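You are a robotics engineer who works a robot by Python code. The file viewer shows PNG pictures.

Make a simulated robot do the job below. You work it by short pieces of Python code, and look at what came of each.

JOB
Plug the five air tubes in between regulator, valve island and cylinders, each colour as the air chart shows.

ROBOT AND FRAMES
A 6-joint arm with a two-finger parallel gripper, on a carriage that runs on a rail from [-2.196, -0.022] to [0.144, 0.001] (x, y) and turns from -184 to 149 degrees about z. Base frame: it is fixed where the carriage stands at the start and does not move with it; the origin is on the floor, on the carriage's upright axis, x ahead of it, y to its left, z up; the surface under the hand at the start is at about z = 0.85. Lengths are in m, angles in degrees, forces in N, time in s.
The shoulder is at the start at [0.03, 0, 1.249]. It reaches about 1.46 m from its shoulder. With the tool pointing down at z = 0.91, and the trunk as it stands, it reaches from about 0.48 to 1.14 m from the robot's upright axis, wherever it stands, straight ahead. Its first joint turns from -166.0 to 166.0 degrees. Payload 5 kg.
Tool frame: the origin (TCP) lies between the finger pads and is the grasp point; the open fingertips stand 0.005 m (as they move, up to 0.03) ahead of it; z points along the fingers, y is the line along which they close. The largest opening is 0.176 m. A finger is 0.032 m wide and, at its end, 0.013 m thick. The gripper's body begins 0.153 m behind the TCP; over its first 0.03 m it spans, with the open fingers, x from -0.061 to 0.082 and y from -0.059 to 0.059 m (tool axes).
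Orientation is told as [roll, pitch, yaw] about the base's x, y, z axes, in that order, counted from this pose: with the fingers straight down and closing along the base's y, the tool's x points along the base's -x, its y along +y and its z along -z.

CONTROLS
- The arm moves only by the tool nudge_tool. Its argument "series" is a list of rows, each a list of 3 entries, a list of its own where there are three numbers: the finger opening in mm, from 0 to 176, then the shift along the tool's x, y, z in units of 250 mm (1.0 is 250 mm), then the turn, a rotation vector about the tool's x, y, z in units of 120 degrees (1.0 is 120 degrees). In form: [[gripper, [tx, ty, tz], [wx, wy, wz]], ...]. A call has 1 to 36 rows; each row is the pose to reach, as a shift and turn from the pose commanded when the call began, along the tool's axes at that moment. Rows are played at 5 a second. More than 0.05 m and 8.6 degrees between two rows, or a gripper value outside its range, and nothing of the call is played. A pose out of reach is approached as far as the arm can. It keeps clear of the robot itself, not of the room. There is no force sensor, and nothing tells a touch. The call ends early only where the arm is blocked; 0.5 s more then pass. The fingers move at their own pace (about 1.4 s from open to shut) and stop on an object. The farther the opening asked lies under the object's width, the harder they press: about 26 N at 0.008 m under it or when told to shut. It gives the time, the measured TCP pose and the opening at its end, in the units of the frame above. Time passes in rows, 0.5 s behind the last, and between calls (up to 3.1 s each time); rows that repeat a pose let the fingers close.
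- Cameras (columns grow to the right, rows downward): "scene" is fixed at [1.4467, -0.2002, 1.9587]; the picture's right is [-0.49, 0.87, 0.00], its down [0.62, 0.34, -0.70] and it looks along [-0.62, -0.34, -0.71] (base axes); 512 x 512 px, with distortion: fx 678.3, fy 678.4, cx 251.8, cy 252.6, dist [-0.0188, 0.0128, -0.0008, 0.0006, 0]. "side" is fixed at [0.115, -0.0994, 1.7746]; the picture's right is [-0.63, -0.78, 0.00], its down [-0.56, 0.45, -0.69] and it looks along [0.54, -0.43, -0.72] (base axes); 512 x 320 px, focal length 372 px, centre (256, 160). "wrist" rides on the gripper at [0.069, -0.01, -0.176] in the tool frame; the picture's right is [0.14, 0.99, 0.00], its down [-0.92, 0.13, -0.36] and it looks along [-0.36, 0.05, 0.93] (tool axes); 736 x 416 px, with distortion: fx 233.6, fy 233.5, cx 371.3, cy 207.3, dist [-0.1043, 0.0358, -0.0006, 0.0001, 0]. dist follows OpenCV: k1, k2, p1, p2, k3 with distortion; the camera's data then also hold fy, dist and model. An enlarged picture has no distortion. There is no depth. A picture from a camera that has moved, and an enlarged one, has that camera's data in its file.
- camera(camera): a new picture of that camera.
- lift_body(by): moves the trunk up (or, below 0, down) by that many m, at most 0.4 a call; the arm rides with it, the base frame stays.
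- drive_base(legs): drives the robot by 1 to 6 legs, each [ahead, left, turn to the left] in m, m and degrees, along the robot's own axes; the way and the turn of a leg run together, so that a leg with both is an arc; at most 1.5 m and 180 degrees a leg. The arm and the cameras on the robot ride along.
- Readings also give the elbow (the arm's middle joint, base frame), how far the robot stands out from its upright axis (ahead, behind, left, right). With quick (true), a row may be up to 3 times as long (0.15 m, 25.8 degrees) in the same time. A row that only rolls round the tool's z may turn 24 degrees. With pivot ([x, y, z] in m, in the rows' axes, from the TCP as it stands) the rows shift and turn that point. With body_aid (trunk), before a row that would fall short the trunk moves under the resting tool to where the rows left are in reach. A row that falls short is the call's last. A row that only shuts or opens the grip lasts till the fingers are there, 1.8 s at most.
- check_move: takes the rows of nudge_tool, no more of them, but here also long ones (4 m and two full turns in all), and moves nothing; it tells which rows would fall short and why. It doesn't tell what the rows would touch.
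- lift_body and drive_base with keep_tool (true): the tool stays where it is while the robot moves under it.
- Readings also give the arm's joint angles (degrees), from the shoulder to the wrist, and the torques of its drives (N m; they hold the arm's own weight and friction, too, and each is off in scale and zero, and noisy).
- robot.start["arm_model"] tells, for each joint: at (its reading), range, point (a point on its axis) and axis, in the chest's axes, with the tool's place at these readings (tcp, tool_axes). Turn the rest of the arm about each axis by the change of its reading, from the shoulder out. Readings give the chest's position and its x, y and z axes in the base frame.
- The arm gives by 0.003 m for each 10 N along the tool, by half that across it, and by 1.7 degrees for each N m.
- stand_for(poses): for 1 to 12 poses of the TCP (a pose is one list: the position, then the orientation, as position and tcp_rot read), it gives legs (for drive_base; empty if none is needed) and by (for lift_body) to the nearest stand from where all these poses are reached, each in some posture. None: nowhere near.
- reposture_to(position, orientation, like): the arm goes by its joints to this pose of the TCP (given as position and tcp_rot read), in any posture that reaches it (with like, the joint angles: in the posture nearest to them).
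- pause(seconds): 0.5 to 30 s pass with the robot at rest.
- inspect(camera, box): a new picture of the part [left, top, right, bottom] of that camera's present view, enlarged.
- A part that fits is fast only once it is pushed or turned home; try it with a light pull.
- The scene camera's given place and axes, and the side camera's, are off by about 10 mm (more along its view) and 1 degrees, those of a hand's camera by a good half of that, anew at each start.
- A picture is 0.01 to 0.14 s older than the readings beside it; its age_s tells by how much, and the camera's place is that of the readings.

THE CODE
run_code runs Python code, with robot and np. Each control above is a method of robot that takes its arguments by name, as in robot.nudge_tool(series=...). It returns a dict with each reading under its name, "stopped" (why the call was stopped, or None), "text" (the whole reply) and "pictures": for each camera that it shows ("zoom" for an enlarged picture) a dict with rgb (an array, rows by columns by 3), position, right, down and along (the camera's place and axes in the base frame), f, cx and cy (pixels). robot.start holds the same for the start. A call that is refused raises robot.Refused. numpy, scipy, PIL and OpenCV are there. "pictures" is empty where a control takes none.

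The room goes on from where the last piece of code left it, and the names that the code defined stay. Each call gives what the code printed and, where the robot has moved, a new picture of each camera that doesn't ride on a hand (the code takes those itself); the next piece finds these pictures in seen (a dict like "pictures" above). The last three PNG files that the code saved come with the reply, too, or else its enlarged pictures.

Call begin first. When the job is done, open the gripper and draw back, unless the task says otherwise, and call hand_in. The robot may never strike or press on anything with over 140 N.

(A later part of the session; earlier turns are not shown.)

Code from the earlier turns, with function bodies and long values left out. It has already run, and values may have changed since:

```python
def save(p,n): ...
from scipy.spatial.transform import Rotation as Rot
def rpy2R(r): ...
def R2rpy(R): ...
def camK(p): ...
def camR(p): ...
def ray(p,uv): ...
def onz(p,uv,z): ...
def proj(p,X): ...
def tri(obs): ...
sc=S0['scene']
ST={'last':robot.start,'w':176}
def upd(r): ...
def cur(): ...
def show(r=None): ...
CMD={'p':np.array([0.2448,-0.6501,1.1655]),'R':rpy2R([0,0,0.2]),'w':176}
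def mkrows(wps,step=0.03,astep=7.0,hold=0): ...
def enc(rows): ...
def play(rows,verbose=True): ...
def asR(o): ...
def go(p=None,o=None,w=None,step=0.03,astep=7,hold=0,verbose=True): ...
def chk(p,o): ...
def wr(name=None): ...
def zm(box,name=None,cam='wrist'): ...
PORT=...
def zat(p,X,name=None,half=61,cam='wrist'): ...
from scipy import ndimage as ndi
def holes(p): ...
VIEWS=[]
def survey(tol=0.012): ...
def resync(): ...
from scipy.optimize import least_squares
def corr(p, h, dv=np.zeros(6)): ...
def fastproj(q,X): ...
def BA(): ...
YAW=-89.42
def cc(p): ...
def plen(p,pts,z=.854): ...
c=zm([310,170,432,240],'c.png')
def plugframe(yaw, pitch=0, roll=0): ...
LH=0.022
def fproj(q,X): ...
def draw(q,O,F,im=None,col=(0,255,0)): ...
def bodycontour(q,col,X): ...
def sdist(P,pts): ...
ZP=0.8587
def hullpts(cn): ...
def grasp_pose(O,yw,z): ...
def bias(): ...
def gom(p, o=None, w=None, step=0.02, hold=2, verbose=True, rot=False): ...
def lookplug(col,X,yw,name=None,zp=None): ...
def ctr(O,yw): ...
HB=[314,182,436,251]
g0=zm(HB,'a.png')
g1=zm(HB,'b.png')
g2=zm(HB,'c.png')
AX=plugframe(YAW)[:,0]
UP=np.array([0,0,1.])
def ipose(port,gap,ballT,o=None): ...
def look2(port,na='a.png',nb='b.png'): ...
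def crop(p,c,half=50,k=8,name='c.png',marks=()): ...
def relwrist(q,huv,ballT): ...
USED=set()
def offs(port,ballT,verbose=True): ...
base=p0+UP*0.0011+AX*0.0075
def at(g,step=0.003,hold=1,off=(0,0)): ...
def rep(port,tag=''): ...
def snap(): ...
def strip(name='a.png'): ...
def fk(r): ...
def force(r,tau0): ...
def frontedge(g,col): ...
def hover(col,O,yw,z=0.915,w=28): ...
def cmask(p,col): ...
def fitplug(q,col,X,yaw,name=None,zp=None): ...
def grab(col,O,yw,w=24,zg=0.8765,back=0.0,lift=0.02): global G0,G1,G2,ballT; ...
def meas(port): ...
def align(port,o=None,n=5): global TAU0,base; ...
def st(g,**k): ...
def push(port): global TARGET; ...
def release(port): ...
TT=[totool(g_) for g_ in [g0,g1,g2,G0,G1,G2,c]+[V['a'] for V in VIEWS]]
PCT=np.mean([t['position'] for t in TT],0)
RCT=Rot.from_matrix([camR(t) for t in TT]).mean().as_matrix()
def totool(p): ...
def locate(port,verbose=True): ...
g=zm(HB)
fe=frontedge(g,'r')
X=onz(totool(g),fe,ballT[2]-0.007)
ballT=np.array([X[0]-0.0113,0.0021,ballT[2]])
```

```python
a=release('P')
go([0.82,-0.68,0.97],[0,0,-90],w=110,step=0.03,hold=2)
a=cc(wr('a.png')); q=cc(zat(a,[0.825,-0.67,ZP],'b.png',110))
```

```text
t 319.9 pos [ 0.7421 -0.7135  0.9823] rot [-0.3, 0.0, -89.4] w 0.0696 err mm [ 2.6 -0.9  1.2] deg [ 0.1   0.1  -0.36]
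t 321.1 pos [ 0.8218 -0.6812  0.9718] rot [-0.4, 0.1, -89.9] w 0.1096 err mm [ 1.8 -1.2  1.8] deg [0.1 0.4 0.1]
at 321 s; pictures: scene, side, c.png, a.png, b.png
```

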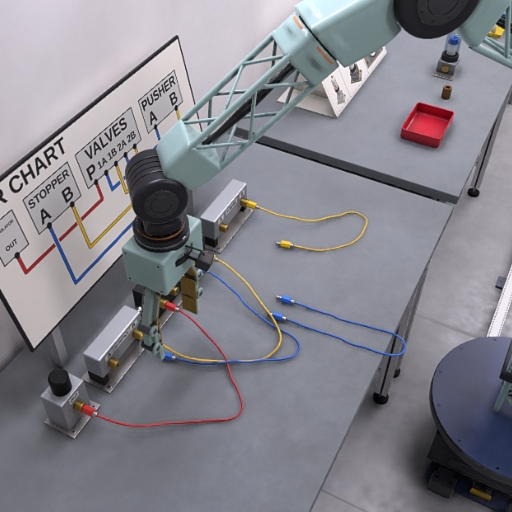

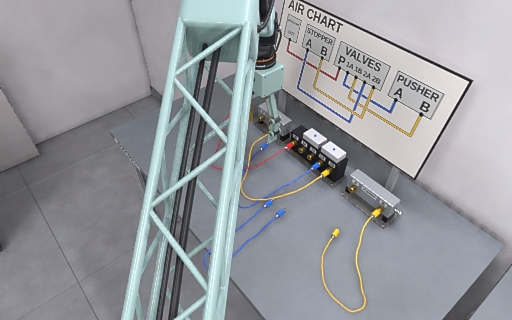

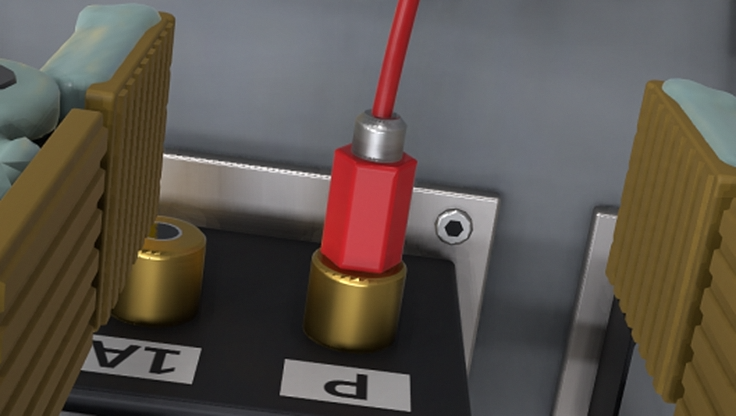

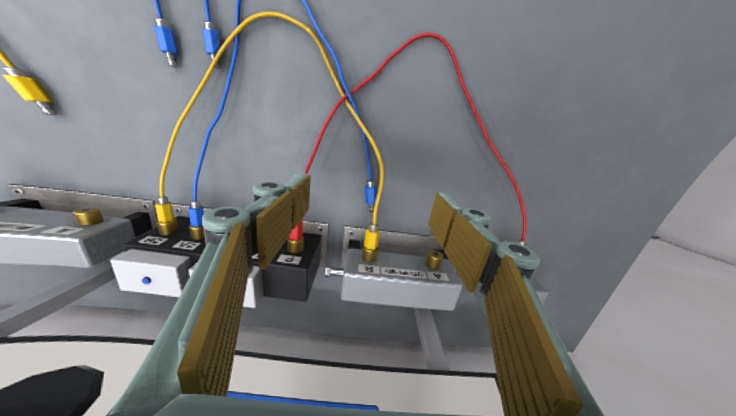

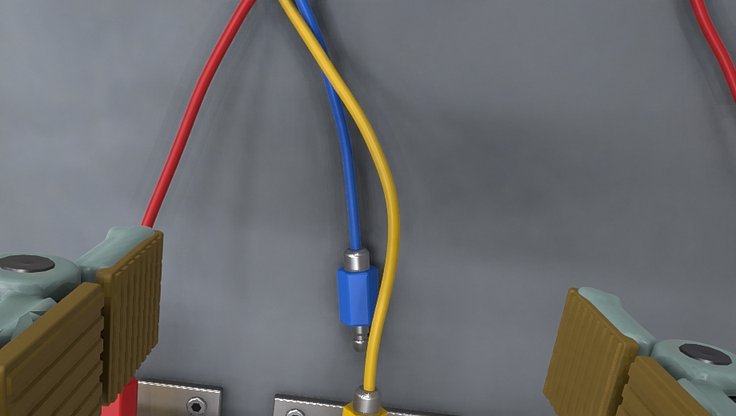

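```python
Ob,yb=fitplug(q,'b',onz(q,(356,295),ZP),-85); qA=q
go([0.90,-0.68,0.97],[0,0,-90],w=176,step=0.03,hold=3)
a=cc(wr('a.png')); qB=cc(zat(a,[0.83,-0.67,0.875],'b.png',110))
def curve(q,col):
    m=cmask(q,col); out=[]
    for v in range(0,416,2):
        lab,n=ndi.label(m[v])
        for i in range(1,n+1):
            u=np.where(lab==i)[0]
            if 6<len(u)<26: out.append((u.mean(),v))
    return np.array(out)
cA,cB=curve(qA,'y'),curve(qB,'y')
for uv in cA[::12]:
    if not 250<uv[0]<420: continue
    zs=np.arange(0.852,0.91,0.0005); Xs=np.array([onz(qA,uv,z_) for z_ in zs]); P=fproj(qB,Xs)
    d=np.linalg.norm(P[:,None]-cB[None],axis=2).min(1); print(uv,Xs[d.argmin()],round(d.min(),1))
```

```text
plug [ 0.8265 -0.7137  0.8587] yaw -83.1 rms 1.13
t 322.4 pos [ 0.9011 -0.6823  0.9678] rot [0.2, 0.1, -90.3] w 0.1754 err mm [ 1.1 -2.3 -2.2] deg [ 0.1 -0.2 -0.3]
[285.   0.] [ 0.7848 -0.6     0.8535] 11.4
[299.  24.] [ 0.7916 -0.6073  0.8675] 0.8
[314.5  48. ] [ 0.798  -0.6141  0.8715] 0.7
[330.5  72. ] [ 0.8045 -0.6208  0.877 ] 0.9
[346.  96.] [ 0.8108 -0.6274  0.881 ] 0.9
[360.5 120. ] [ 0.8166 -0.6341  0.8835] 0.6
[372.5 144. ] [ 0.8216 -0.6409  0.8875] 0.6
[382.5 168. ] [ 0.826  -0.6478  0.8905] 0.4
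[389.5 192. ] [ 0.8294 -0.6548  0.8935] 0.1
[393.5 216. ] [ 0.8318 -0.6622  0.8955] 0.4
[393. 240.] [ 0.833  -0.6703  0.8955] 0.9
[390.5 264. ] [ 0.8333 -0.6782  0.897 ] 0.4
[385.5 288. ] [ 0.8329 -0.6866  0.898 ] 0.4
[379.5 312. ] [ 0.8321 -0.6951  0.899 ] 1.0
[374.5 336. ] [ 0.8316 -0.7036  0.9005] 0.5
[370.5 360. ] [ 0.8316 -0.7125  0.901 ] 0.2
[368.5 384. ] [ 0.8322 -0.7215  0.9015] 0.8
at 322 s; pictures: scene, side, a.png, b.png
```

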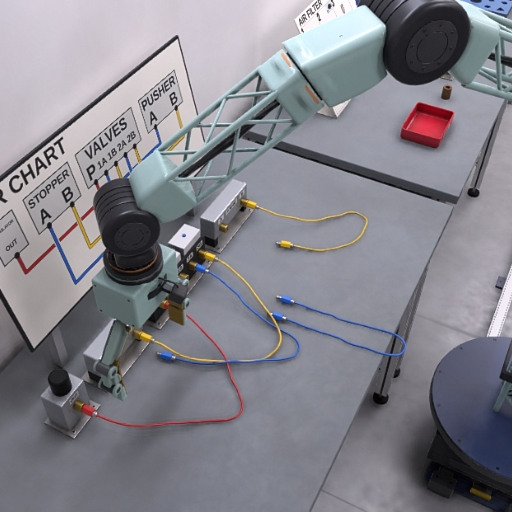

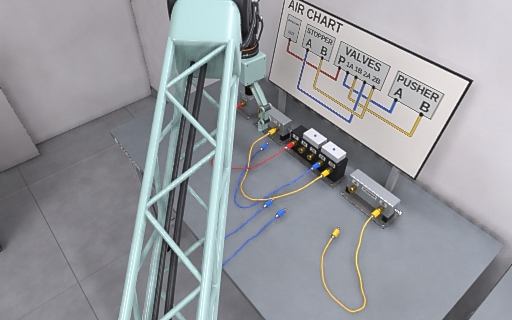

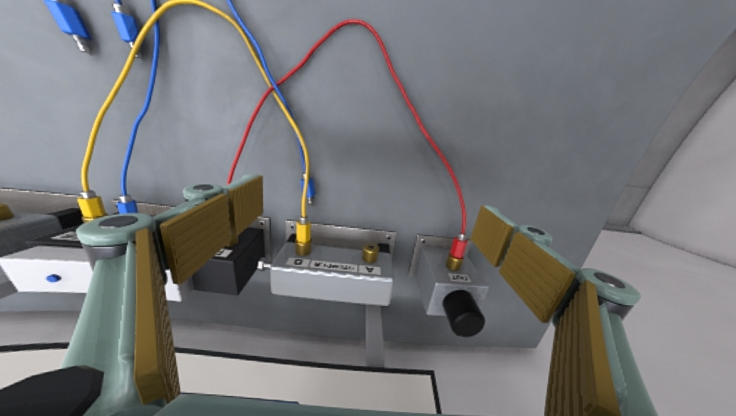

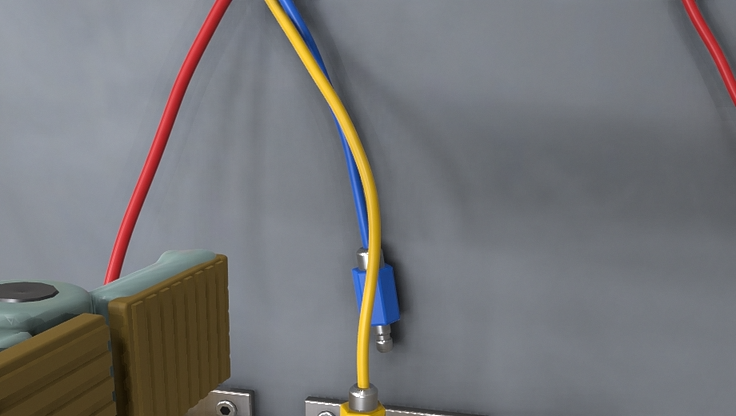

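```python
C=ctr(Ob,yb); yg=-87; Og=C+np.array([0.003,0,0])+plugframe(yg)[:,0]*(LH/2-0.001)
p,R=grasp_pose(Og,yg,0.955); gom(p,R,w=36,hold=3,verbose=False); gom(p,R,verbose=False)
p[2]=0.915; gom(p,R,step=0.008); b=zm([290,160,470,262],'a.png')
grab('b',Og,yg,w=34,lift=0.005)
```

```text
t 326.3 pos [ 0.825  -0.695   0.9141] rot [0.3, 0.0, -87.1] w 0.0361 err mm [ 0.2 -2.4 -0.1] deg [ 0.02 -0.3  -0.1 ]
  pre-grasp err [ 0.2 -0.5  0.9]
  down z 0.8793 F [ 1.6  0.3 -7.7]
  shut z 0.8772 F [-0.4  0.3 -3.5] w 0.0159
width 0.0159
ballT [-0.0318  0.0028  0.0188] (np.float64(331.9437706616521), np.float64(268.82392102479935))
at 332 s; pictures: scene, side, a.png, b.png
```

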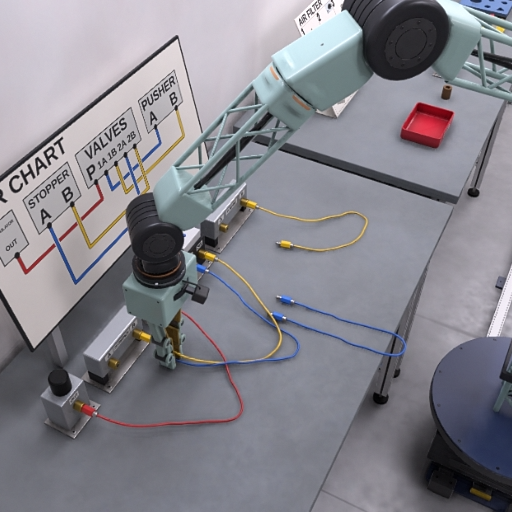

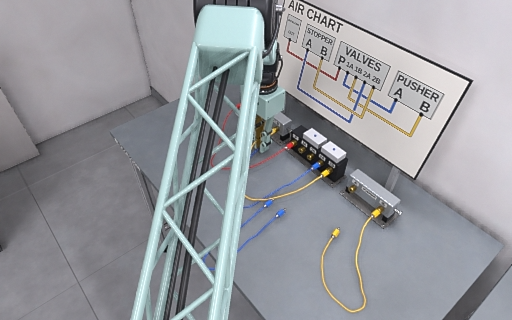

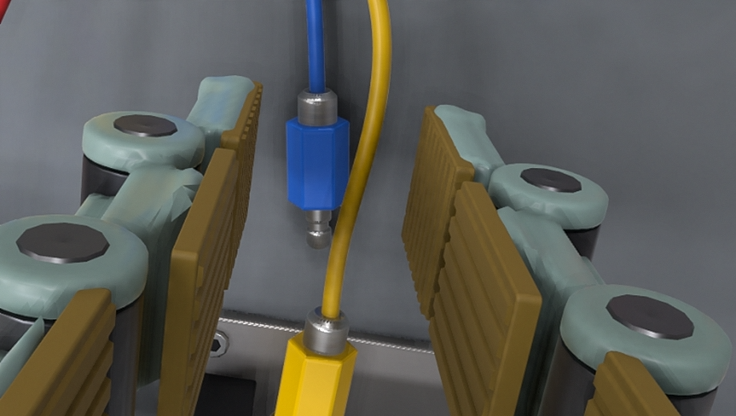

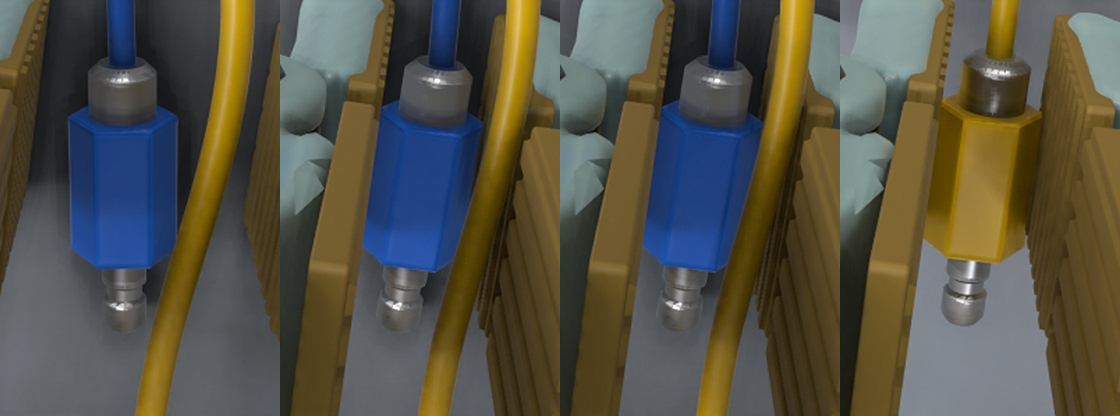

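```python
tau=np.array(ST['last']['joint torques'])
go(CMD['p']+[0.015,0.018,0.001],step=0.006); print(force(ST['last'],tau))
go(CMD['p']+[0.034,0.002,0],[0,0,-92],step=0.006); print(force(ST['last'],tau))
a=wr('a.png')
p=cur()[0].copy(); p[2]=0.8795; gom(p,step=0.003,hold=1)
go(w=30,hold=2,verbose=False); go(CMD['p']+UP*0.004,w=50,hold=1,verbose=False); go(w=92,hold=4)
b=wr('b.png')
go(CMD['p']+UP*0.08,step=0.01,hold=2)
a=cc(wr()); q=cc(zat(a,[0.86,-0.68,ZP],'c.png',110))
```

```text
t 333.2 pos [ 0.8405 -0.6784  0.8819] rot [0.1, -0.1, -87.1] w 0.0159 err mm [ 1.5 -4.1 -0.8] deg [-0.09 -0.11 -0.1 ]
[-0.0896 -0.2725  2.0631]
t 334.8 pos [ 0.8761 -0.6742  0.8812] rot [0.1, 0.0, -92.1] w 0.0159 err mm [ 3.1 -1.9 -1.5] deg [-0.  -0.1 -0.1]
[-0.7884 -0.1105  4.5044]
t 335.3 pos [ 0.876  -0.6753  0.8797] rot [0.2, 0.1, -92.1] w 0.0159 err mm [ 3.  -3.  -1.3] deg [ 0.09 -0.2  -0.1 ]
t 339.1 pos [ 0.8766 -0.675   0.8855] rot [0.1, 0.4, -92.1] w 0.0923 err mm [ 3.6 -2.7  0.5] deg [ 0.4  -0.11 -0.1 ]
t 341.3 pos [ 0.8757 -0.6752  0.9644] rot [0.1, 0.4, -92.1] w 0.0919 err mm [ 2.7 -2.9 -0.6] deg [ 0.4  -0.11 -0.1 ]
at 341 s; pictures: scene, side, a.png, b.png, c.png
```

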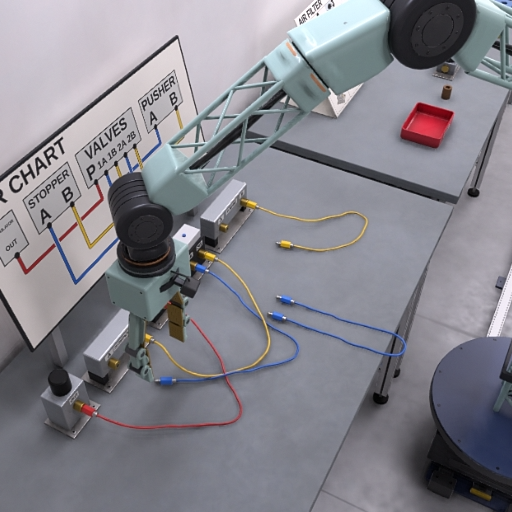

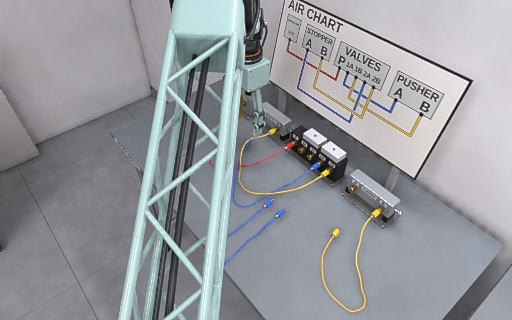

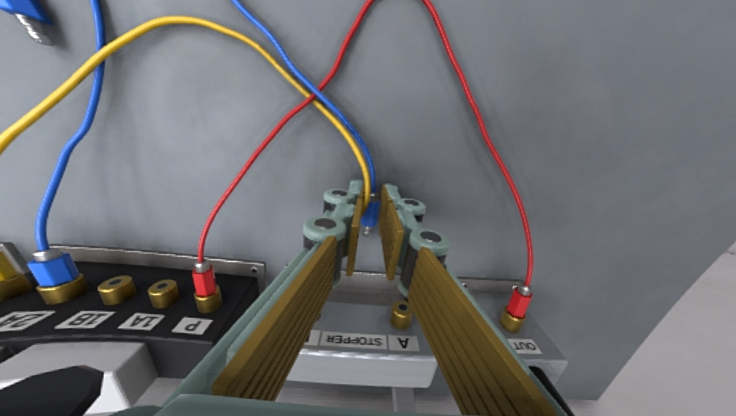

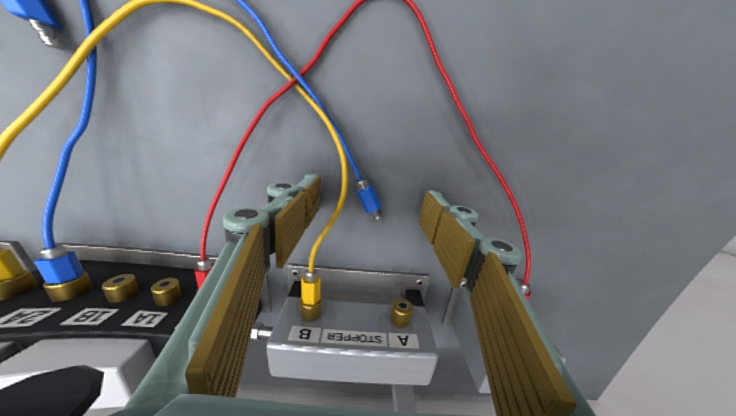

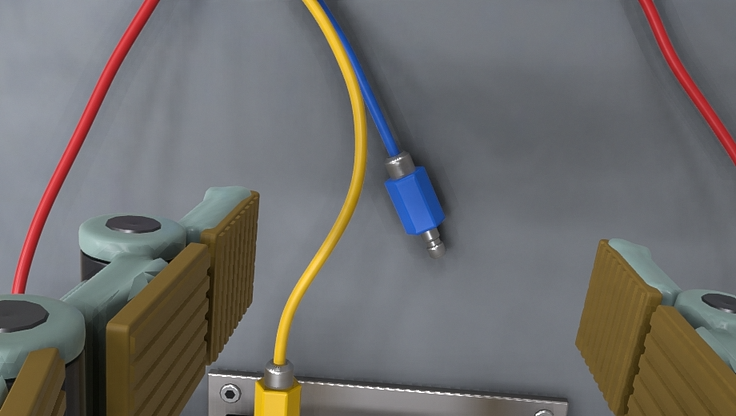

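```python
Ob,yb=fitplug(q,'b',onz(q,(415,200),ZP),-62)
gom([0.908,-0.668,0.95],[0,0,-85],w=16,hold=4,verbose=False); gom([0.908,-0.668,0.8995],step=0.01)
go(CMD['p']+[-0.062,0,0],step=0.006); a=wr('a.png')
go(CMD['p']+[0.035,0,0],step=0.01,verbose=False); go(CMD['p']+UP*0.05,step=0.015,verbose=False); go(w=70,hold=3)
a=cc(wr()); q=cc(zat(a,[0.86,-0.68,ZP],'c.png',110))
```

```text
plug [ 0.8806 -0.6838  0.8587] yaw -61.2 rms 0.87
t 344.2 pos [ 0.9073 -0.6664  0.8984] rot [0.2, 0.2, -85.2] w 0.0157 err mm [ 2.1 -0.7 -1.3] deg [ 0.22 -0.18 -0.2 ]
t 346.9 pos [ 0.8462 -0.6692  0.8992] rot [0.3, 0.1, -85.2] w 0.0157 err mm [ 3.  -3.5 -0.5] deg [ 0.13 -0.29 -0.2 ]
t 350.8 pos [ 0.8809 -0.6676  0.9496] rot [0.3, 0.1, -85.2] w 0.0698 err mm [ 2.7 -1.9 -0.1] deg [ 0.13 -0.29 -0.2 ]
at 351 s; pictures: scene, side, a.png, c.png
```

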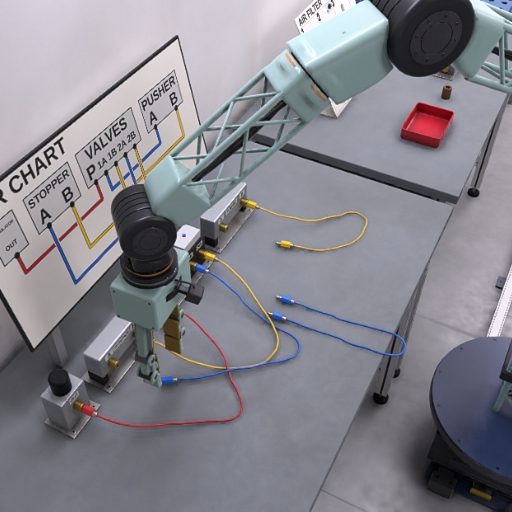

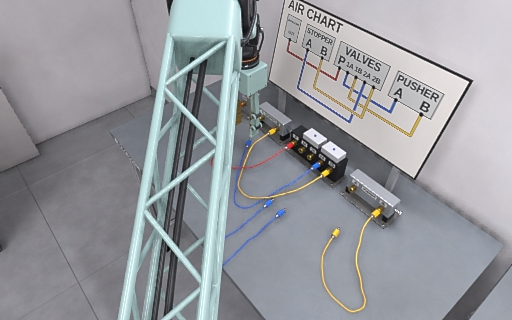

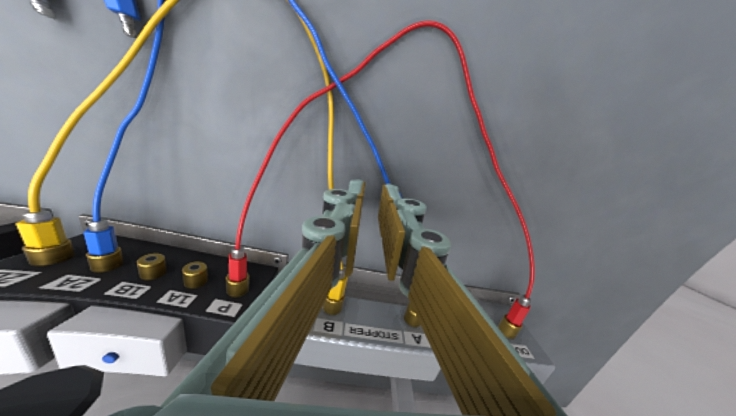

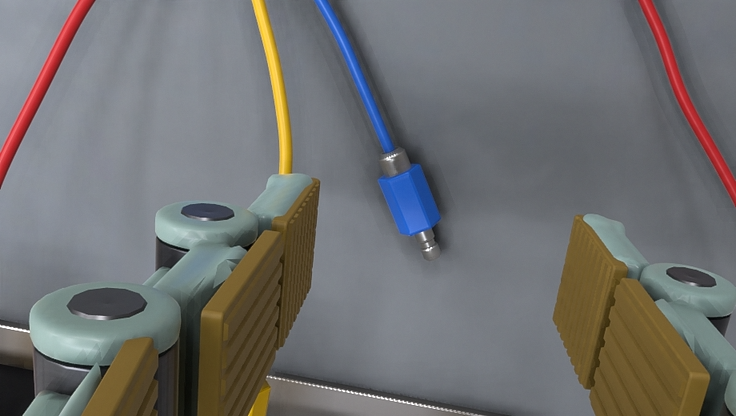

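```python
Ob,yb=fitplug(q,'b',onz(q,(410,198),ZP),-58)
p,R=grasp_pose(Ob,yb,0.95); gom(p,R,w=26,hold=3,verbose=False); gom(p,R,verbose=False)
O,yw=lookplug('b',ctr(Ob,yb),yb,'a.png'); assert abs(yw-yb)<5
p,R=grasp_pose(O,yw,0.905); gom(p+[0.008,0.005,0],R,w=24,step=0.012,verbose=False); gom(p,R,verbose=False)
grab('b',O,yw,back=0.0005); ballT[1]=0.0021
a=wr('c.png')
```

```text
plug [ 0.8787 -0.6823  0.8587] yaw -56.6 rms 0.95
plug [ 0.8797 -0.6817  0.8587] yaw -56.2 rms 1.04
  pre-grasp err [ 0.6 -1.4  0.2]
  down z 0.8788 F [ 0.7  1.2 -6.1]
  shut z 0.8773 F [ 0.2  0.6 -5.7] w 0.0163
width 0.0163
ballT [-0.0314  0.0028  0.0188] (np.float64(332.27538387805225), np.float64(266.3675268292427))
at 361 s; pictures: scene, side, a.png, b.png, c.png
```

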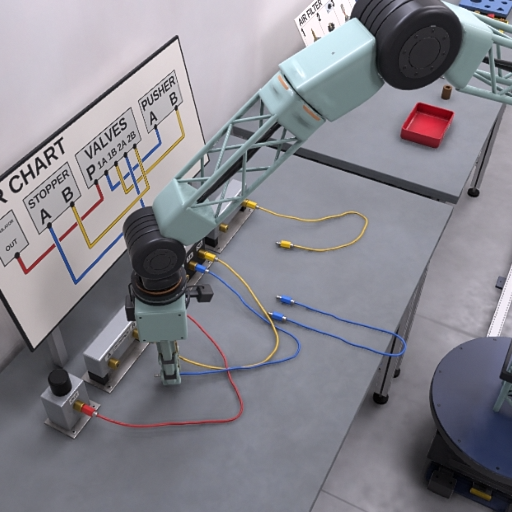

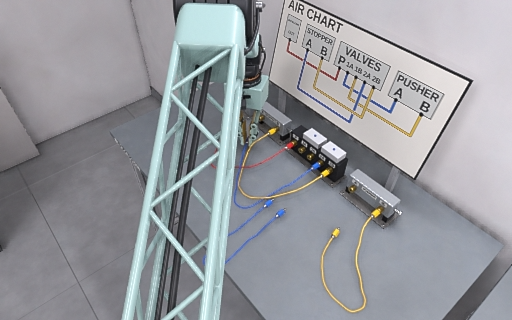

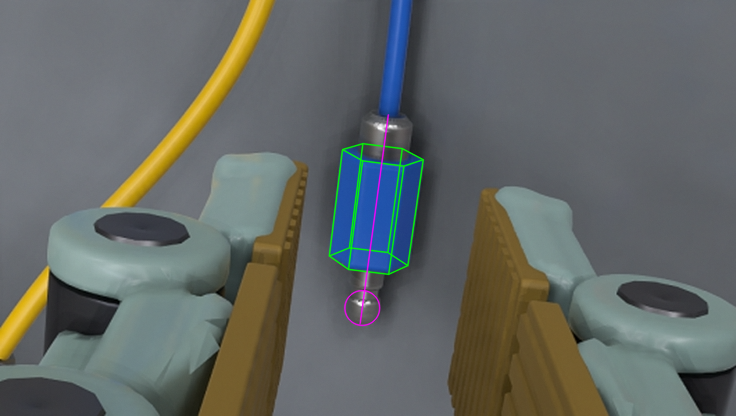

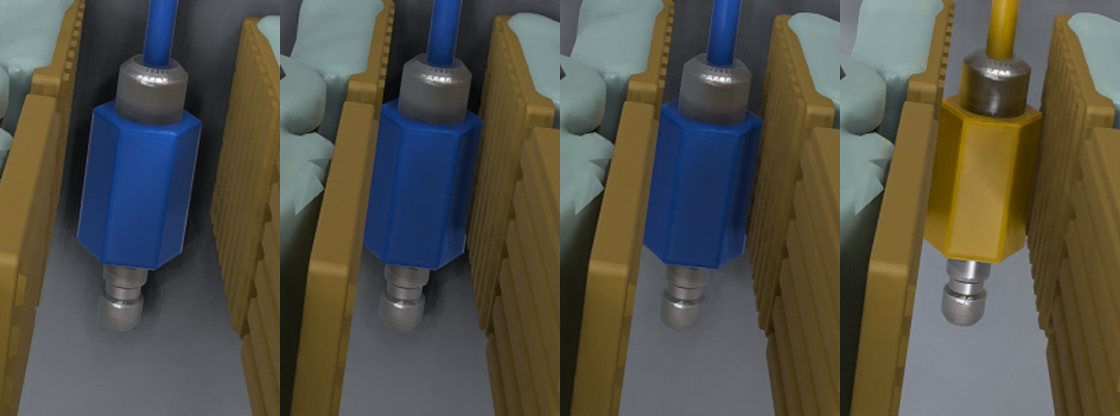

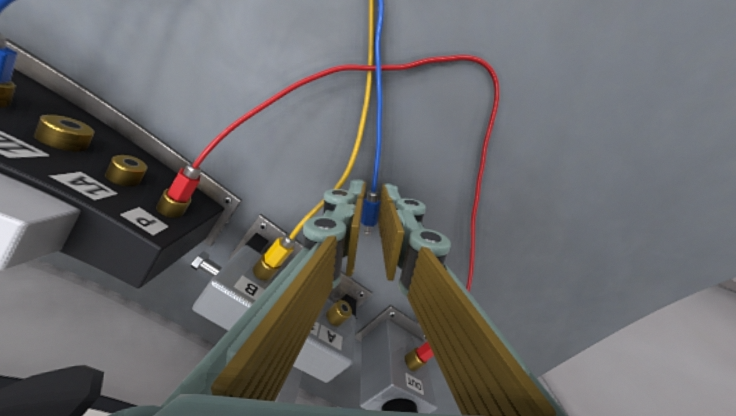

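```python
go([0.905,-0.675,0.92],[3,0,-80],step=0.012)
align('SA',[6,0,YAW],n=6); q,z=look2('SA')
```

```text
t 362.4 pos [ 0.9079 -0.6785  0.9202] rot [2.8, 0.4, -79.8] w 0.0163 err mm [ 2.9 -3.5  0.2] deg [0.36 0.27 0.2 ]
   [13.6  1.3 -0.8] ['SA'] [6.4, -0.2, -89.7]
   [7.4 0.4 0.4] ['SA'] [6.4, -0.1, -89.7]
   [11.3  0.3  0.1] ['SA'] [6.4, -0.3, -89.6]
   [6.  0.8 0.2] ['SA'] [6.4, -0.1, -89.6]
   [10.6 -0.4 -0.3] ['SA'] [6.4, -0.2, -89.6]
   [ 6.6 -0.2  0.1] ['SA'] [6.4, 0.0, -89.6]
  scatter [0.37 0.7  0.17]
at 368 s; pictures: scene, side, a.png, b.png
```

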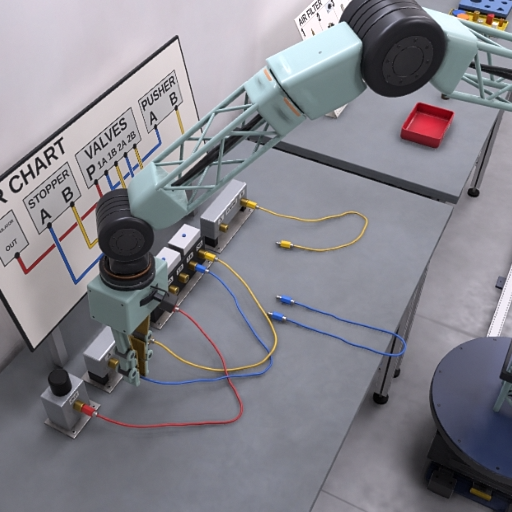

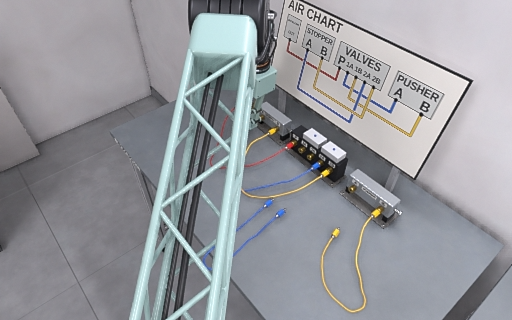

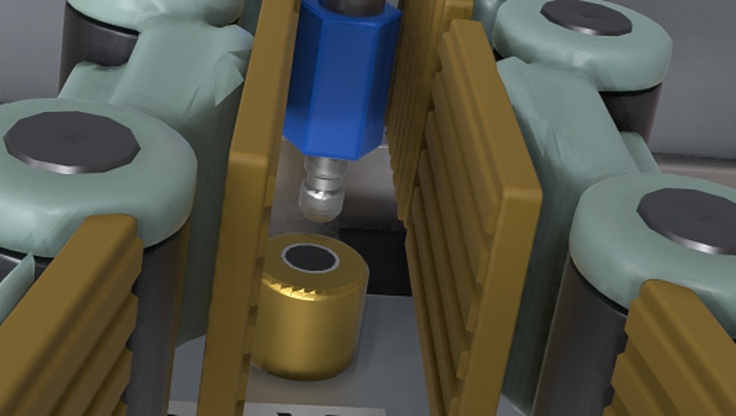

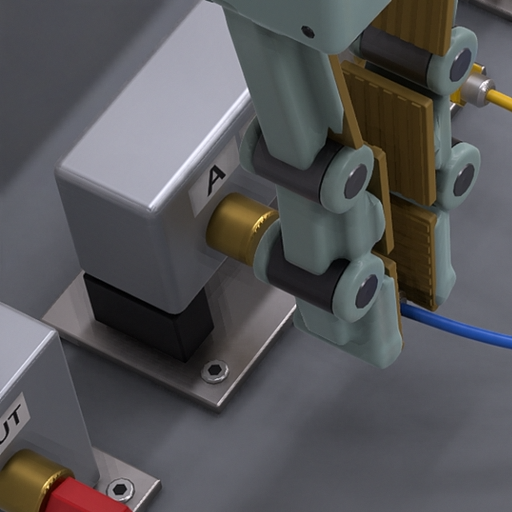

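```python
push('SA')
```

```text
cmd 2.0 gap 1.3 F [-0.   0.1  1.1] w 0.0163
  cmd -2.0 gap -2.9 F [ 0.3 -0.3  0.1] w 0.0163
  cmd -5.0 gap -4.4 F [2.  2.1 0.6] w 0.0163
  cmd -8.5 gap -8.3 F [ 2.6  1.6 -1.7] w 0.0163
  cmd -12.0 gap -9.0 F [ 6.7  2.3 -2.2] w 0.0163
  cmd -15.5 gap -9.8 F [10.8  1.9 -2.5] w 0.0163
  cmd -17.5 gap -13.4 F [ 9.   3.6 -1.3] w 0.0163
  cmd -19.5 gap -15.1 F [10.9  3.5 -1.9] w 0.0163
  cmd -21.5 gap -15.1 F [16.4  3.2 -2.6] w 0.0163
  cmd -23.5 gap -15.7 F [20.7  4.5 -3.6] w 0.0163
  cmd -25.5 gap -18.1 F [21.1  3.3 -2.6] w 0.0163
  cmd -17.8 gap -18.0 F [ 4.6  1.3 -3.1] w 0.0163
  cmd -16.3 gap -18.0 F [-0.3  0.6 -0.7] w 0.0163
  cmd -14.8 gap -17.1 F [-3.6  1.  -1.9] w 0.0163
  cmd -13.3 gap -17.1 F [-6.3 -0.3 -0. ] w 0.0163
  cmd -11.8 gap -17.0 F [-9.6  0.   0.2] w 0.0163
  pull moved it 1.1 mm (reading)
  cmd -18.6 gap -16.8 F [2.3 1.9 1. ] w 0.0163
  cmd -14.6 gap -16.8 F [-6.3 -1.6  0.9] w 0.0163
at 380 s; pictures: scene, side, a.png
```

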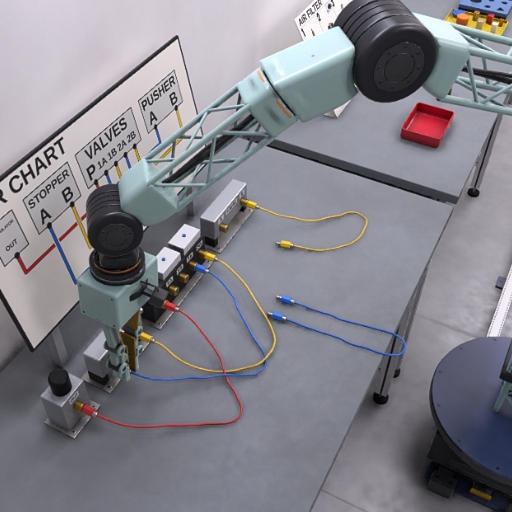

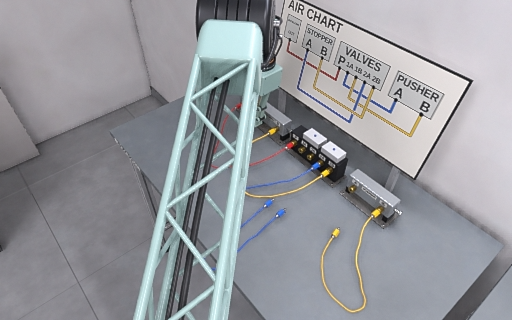

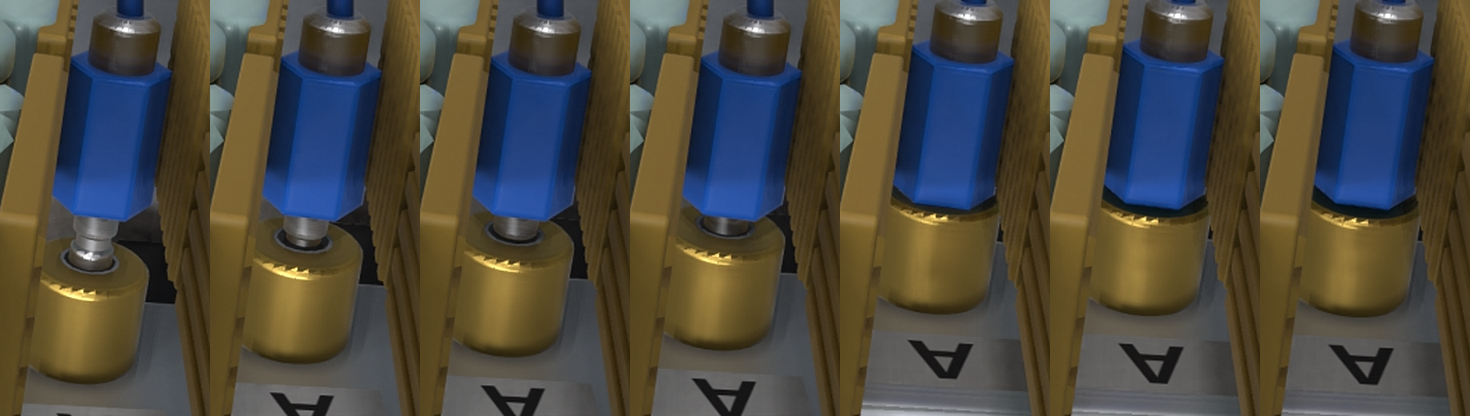

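```python
def reseat(g):
    for i in range(5):
        g-=0.002; F,gp=st(g)
        if F[0]>13: break
    snap(); st(g+(F[0]-2)/3000); snap(); strip()
reseat(-0.018)
a=release('SA')
go([0.62,-0.60,0.98],[0,0,-90],w=130,step=0.04,hold=2)
a=cc(wr('a.png')); q=cc(zat(a,[0.61,-0.58,ZP],'b.png',110))
```

```text
cmd -20.0 gap -16.8 F [ 8.1  2.6 -0.1] w 0.0163
  cmd -22.0 gap -17.2 F [11.3  1.9  0.3] w 0.0163
  cmd -24.0 gap -17.0 F [17.4  3.   0.3] w 0.0163
  cmd -18.9 gap -16.9 F [ 7.3 -1.   0.3] w 0.0163
t 386.9 pos [ 0.9031 -0.7176  0.9787] rot [6.0, 0.0, -89.6] w 0.07 err mm [ 2.3 -4.2 -0.4] deg [0.36 0.27 0.02]
t 389.1 pos [ 0.6192 -0.6031  0.9797] rot [0.4, 0.0, -90.3] w 0.1294 err mm [-0.8 -3.1 -0.3] deg [-0.  -0.4 -0.3]
at 389 s; pictures: scene, side, c.png, a.png, b.png
```

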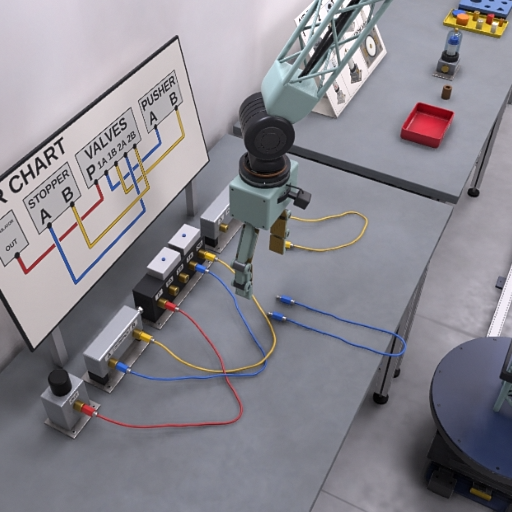

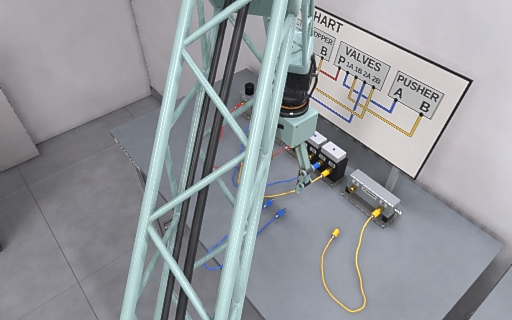

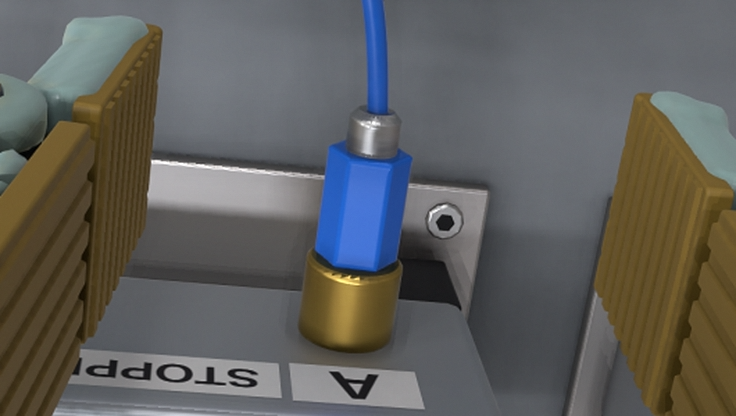

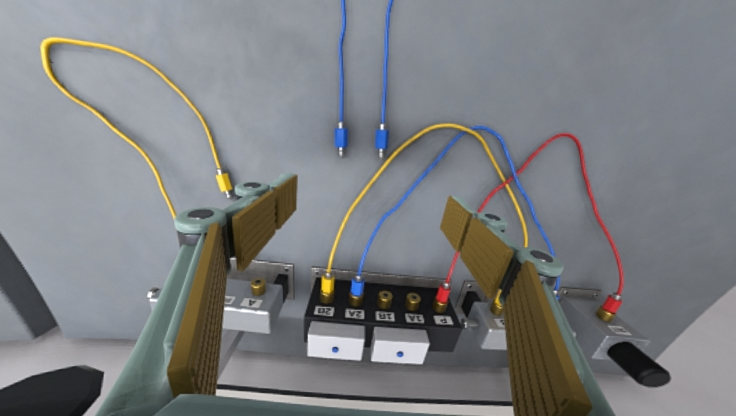

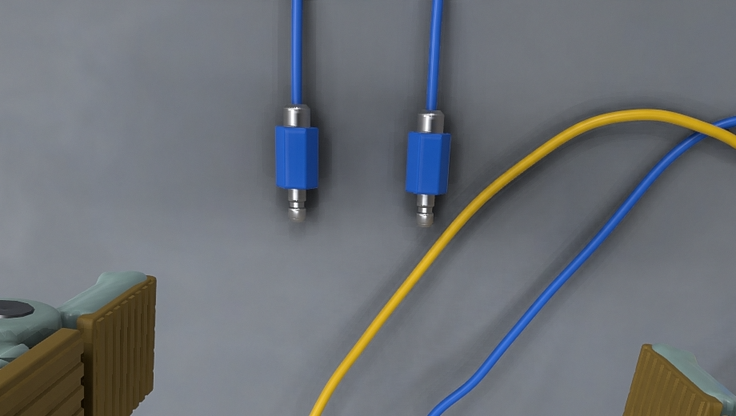

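```python
Oa,ya=fitplug(q,'b',onz(q,(297,158),ZP),-85); Ob,yb=fitplug(q,'b',onz(q,(429,163),ZP),-85)
O,yw=hover('b',Ob,yb,w=26)
assert abs(yw-yb)<5
grab('b',O,yw,back=0.0005); ballT[1]=0.0021
```

```text
plug [ 0.5807 -0.5733  0.8587] yaw -85.2 rms 0.67
plug [ 0.6304 -0.5685  0.8587] yaw -84.7 rms 0.76
plug [ 0.6298 -0.5681  0.8587] yaw -84.8 rms 1.18
to go [-2.3971  1.178  -0.3   ] 0.0
  pre-grasp err [-1.9 -0.1  1.1]
  pre-grasp err [-0.  -1.3  0.7]
  down z 0.8787 F [-0.   0.6 -7.5]
  shut z 0.877 F [-0.2 -0.2 -4.3] w 0.0161
width 0.0161
ballT [-0.0322  0.0028  0.0187] (np.float64(331.56225883036853), np.float64(271.6499345898628))
at 398 s; pictures: scene, side, a.png, b.png
```

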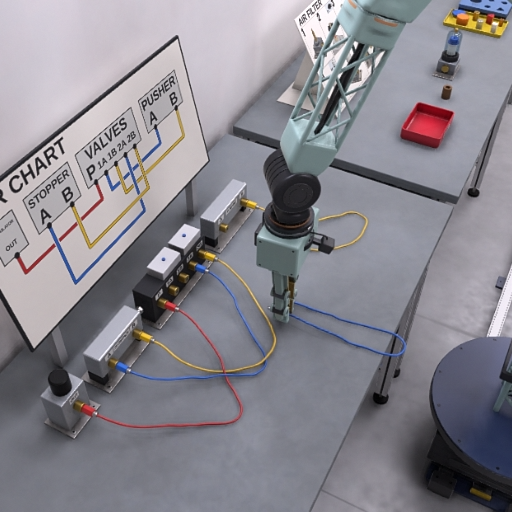

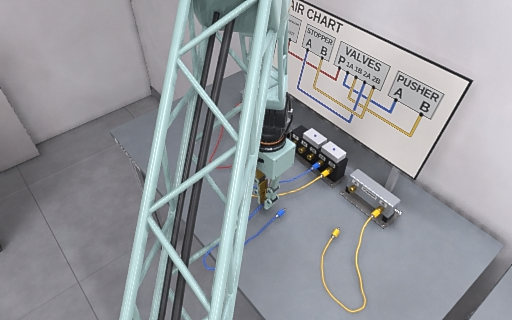

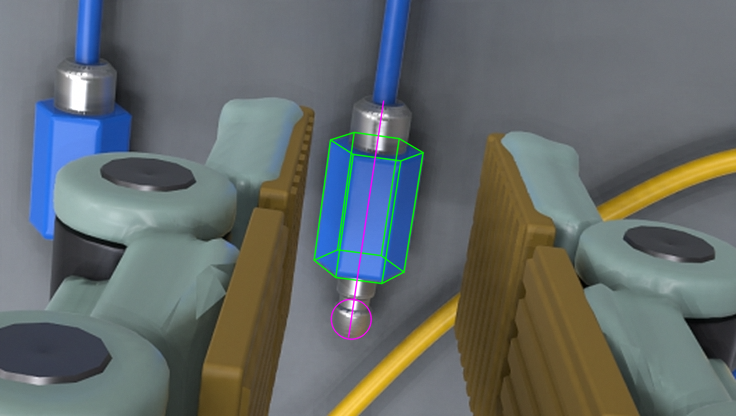

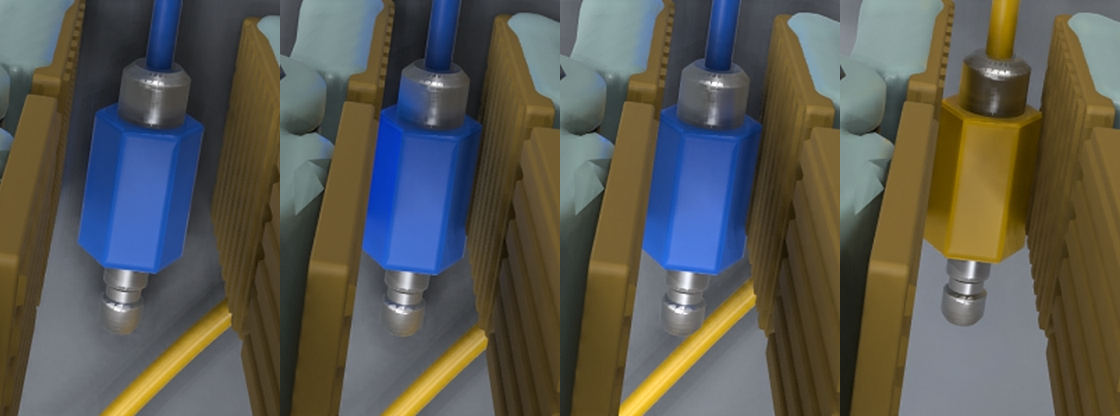

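```python
go(CMD['p']+UP*0.045,step=0.015,verbose=False); go([0.70,-0.675,0.95],[0,0,YAW],step=0.02)
align('1A'); q,z=look2('1A')
```

```text
t 401.6 pos [ 0.7011 -0.6761  0.9514] rot [-0.2, 0.0, -89.5] w 0.0161 err mm [ 1.1 -1.1  1.4] deg [-0.    0.2  -0.08]
   [10.6  0.3 -0.1] ['1A'] [0.3, 0.1, -89.3]
   [ 7.8 -0.3 -0.7] ['1A'] [0.0, 0.4, -89.3]
   [11.8  0.6 -0.5] ['1A'] [0.2, -0.1, -89.3]
   [ 6.6 -0.5 -0.5] ['1A'] [0.1, 0.3, -89.3]
   [11.2  0.3  1.3] ['1A'] [0.2, 0.1, -89.3]
  scatter [0.34 0.46 0.62]
at 407 s; pictures: scene, side, a.png, b.png
```

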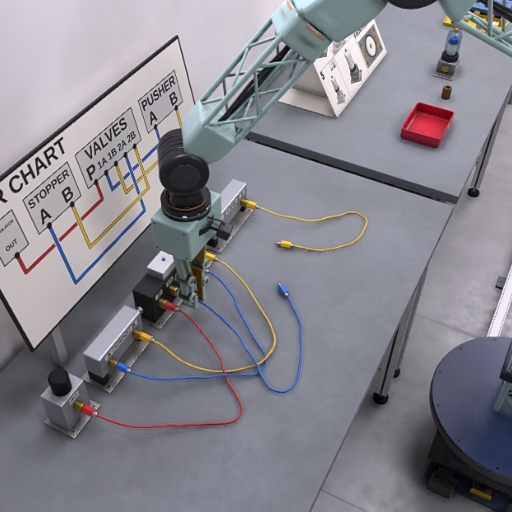

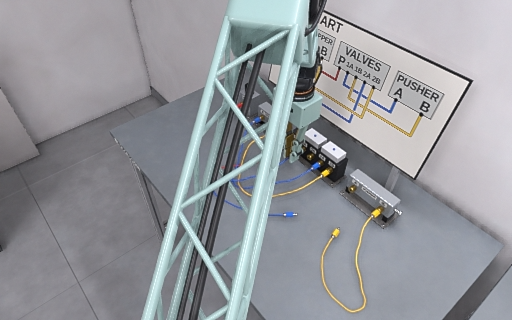

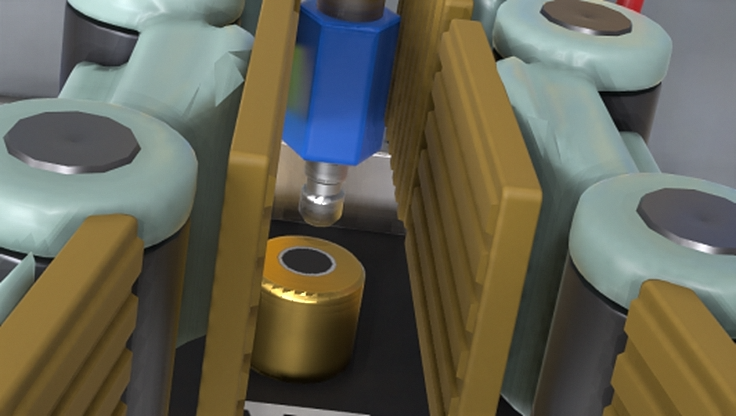

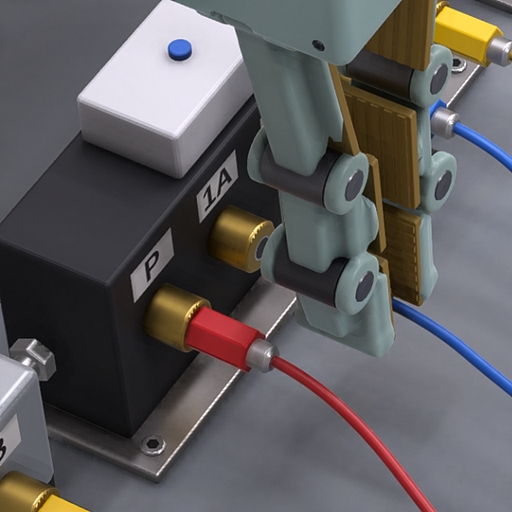

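```python
print(np.round(meas('1A')[0]*1e3,1))
push('1A'); reseat((base-CMD['p'])@AX-0.001)
```

```text
[ 6.2 -1.  -0.4]
  cmd 2.0 gap 2.5 F [-0.3  0.1  1.2] w 0.0161
  cmd -2.0 gap -2.8 F [-0.6  0.1  0.9] w 0.0161
  cmd -5.0 gap -4.4 F [ 2.4  0.8 -1.9] w 0.0161
  cmd -8.5 gap -6.6 F [ 2.7  0.4 -1. ] w 0.0161
  cmd -12.0 gap -9.9 F [6.9 1.8 0.1] w 0.0161
  cmd -15.5 gap -10.3 F [11.9  0.7 -3.2] w 0.0161
  cmd -17.5 gap -12.0 F [ 9.8  1.2 -2. ] w 0.0161
  cmd -19.5 gap -15.2 F [11.8  2.8 -1.4] w 0.0161
  cmd -21.5 gap -15.3 F [18.5  0.6 -0.9] w 0.0161
  cmd -23.5 gap -15.5 F [21.8  2.4 -1.2] w 0.0161
  cmd -15.6 gap -15.4 F [ 4.3 -1.8 -0.3] w 0.0161
  cmd -14.1 gap -15.4 F [ 1.3 -2.9 -1. ] w 0.0161
  cmd -12.6 gap -15.3 F [-3.9 -1.4 -1. ] w 0.0161
  cmd -11.1 gap -15.3 F [-7.7 -1.8  1.8] w 0.0161
  pull moved it 0.2 mm (reading)
  cmd -17.4 gap -15.2 F [ 5.7 -0.2 -1.6] w 0.0161
  cmd -13.4 gap -15.2 F [-3.7  1.3 -0.5] w 0.0161
  cmd -16.4 gap -15.3 F [ 2.3  0.5 -1.9] w 0.0161
  cmd -18.4 gap -15.3 F [ 9.2  2.5 -1.7] w 0.0161
  cmd -20.4 gap -15.5 F [15.4  3.5 -1.2] w 0.0161
  cmd -15.9 gap -15.4 F [ 2.3  1.1 -1.6] w 0.0161
at 420 s; pictures: scene, side, a.png
```

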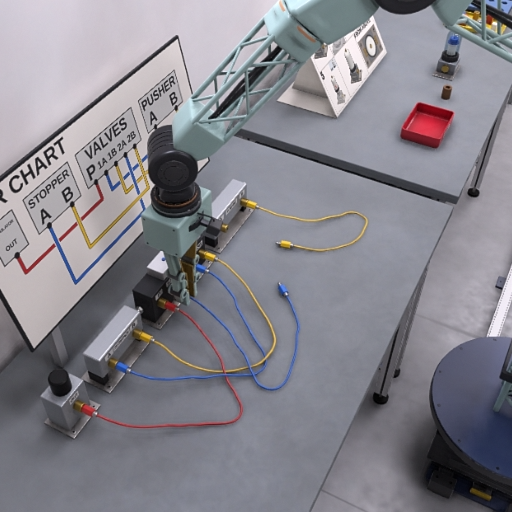

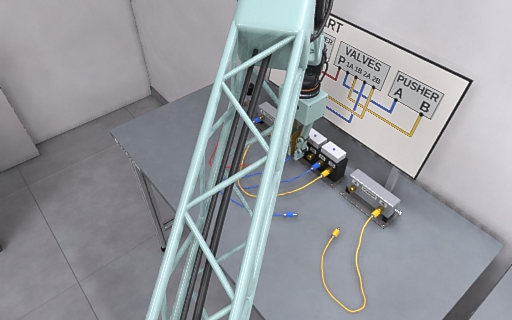

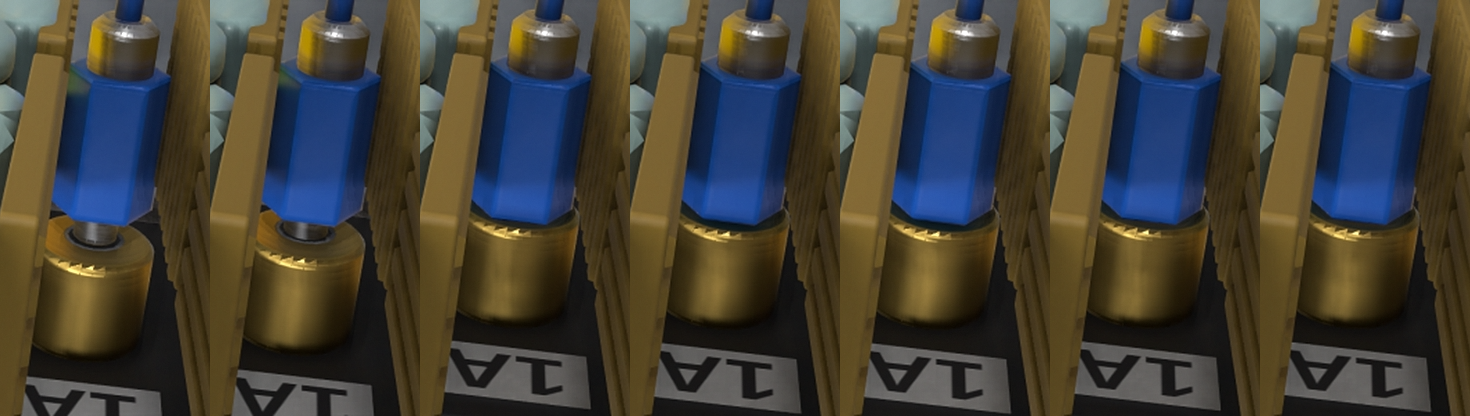

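```python
a=release('1A')
go([0.58,-0.60,0.97],[0,0,-115],w=110,step=0.04,hold=2)
a=cc(wr('c.png')); X0=onz(sc,(284,291),ZP)+[0.006,0.025,0]; q=cc(zat(a,X0,None,90))
Oa,ya=fitplug(q,'b',X0,-130,'b.png')
```

```text
t 424.9 pos [ 0.7009 -0.7138  0.9798] rot [0.0, 0.3, -89.5] w 0.0696 err mm [ 2.  -1.  -0.3] deg [ 0.3   0.2  -0.16]
t 426.4 pos [ 0.5832 -0.6017  0.9713] rot [0.3, 0.2, -115.1] w 0.1098 err mm [ 3.2 -1.7  1.3] deg [ 0.05 -0.36 -0.1 ]
plug [ 0.5501 -0.588   0.8587] yaw -128.6 rms 1.02
at 426 s; pictures: scene, side, c.png, b.png
```

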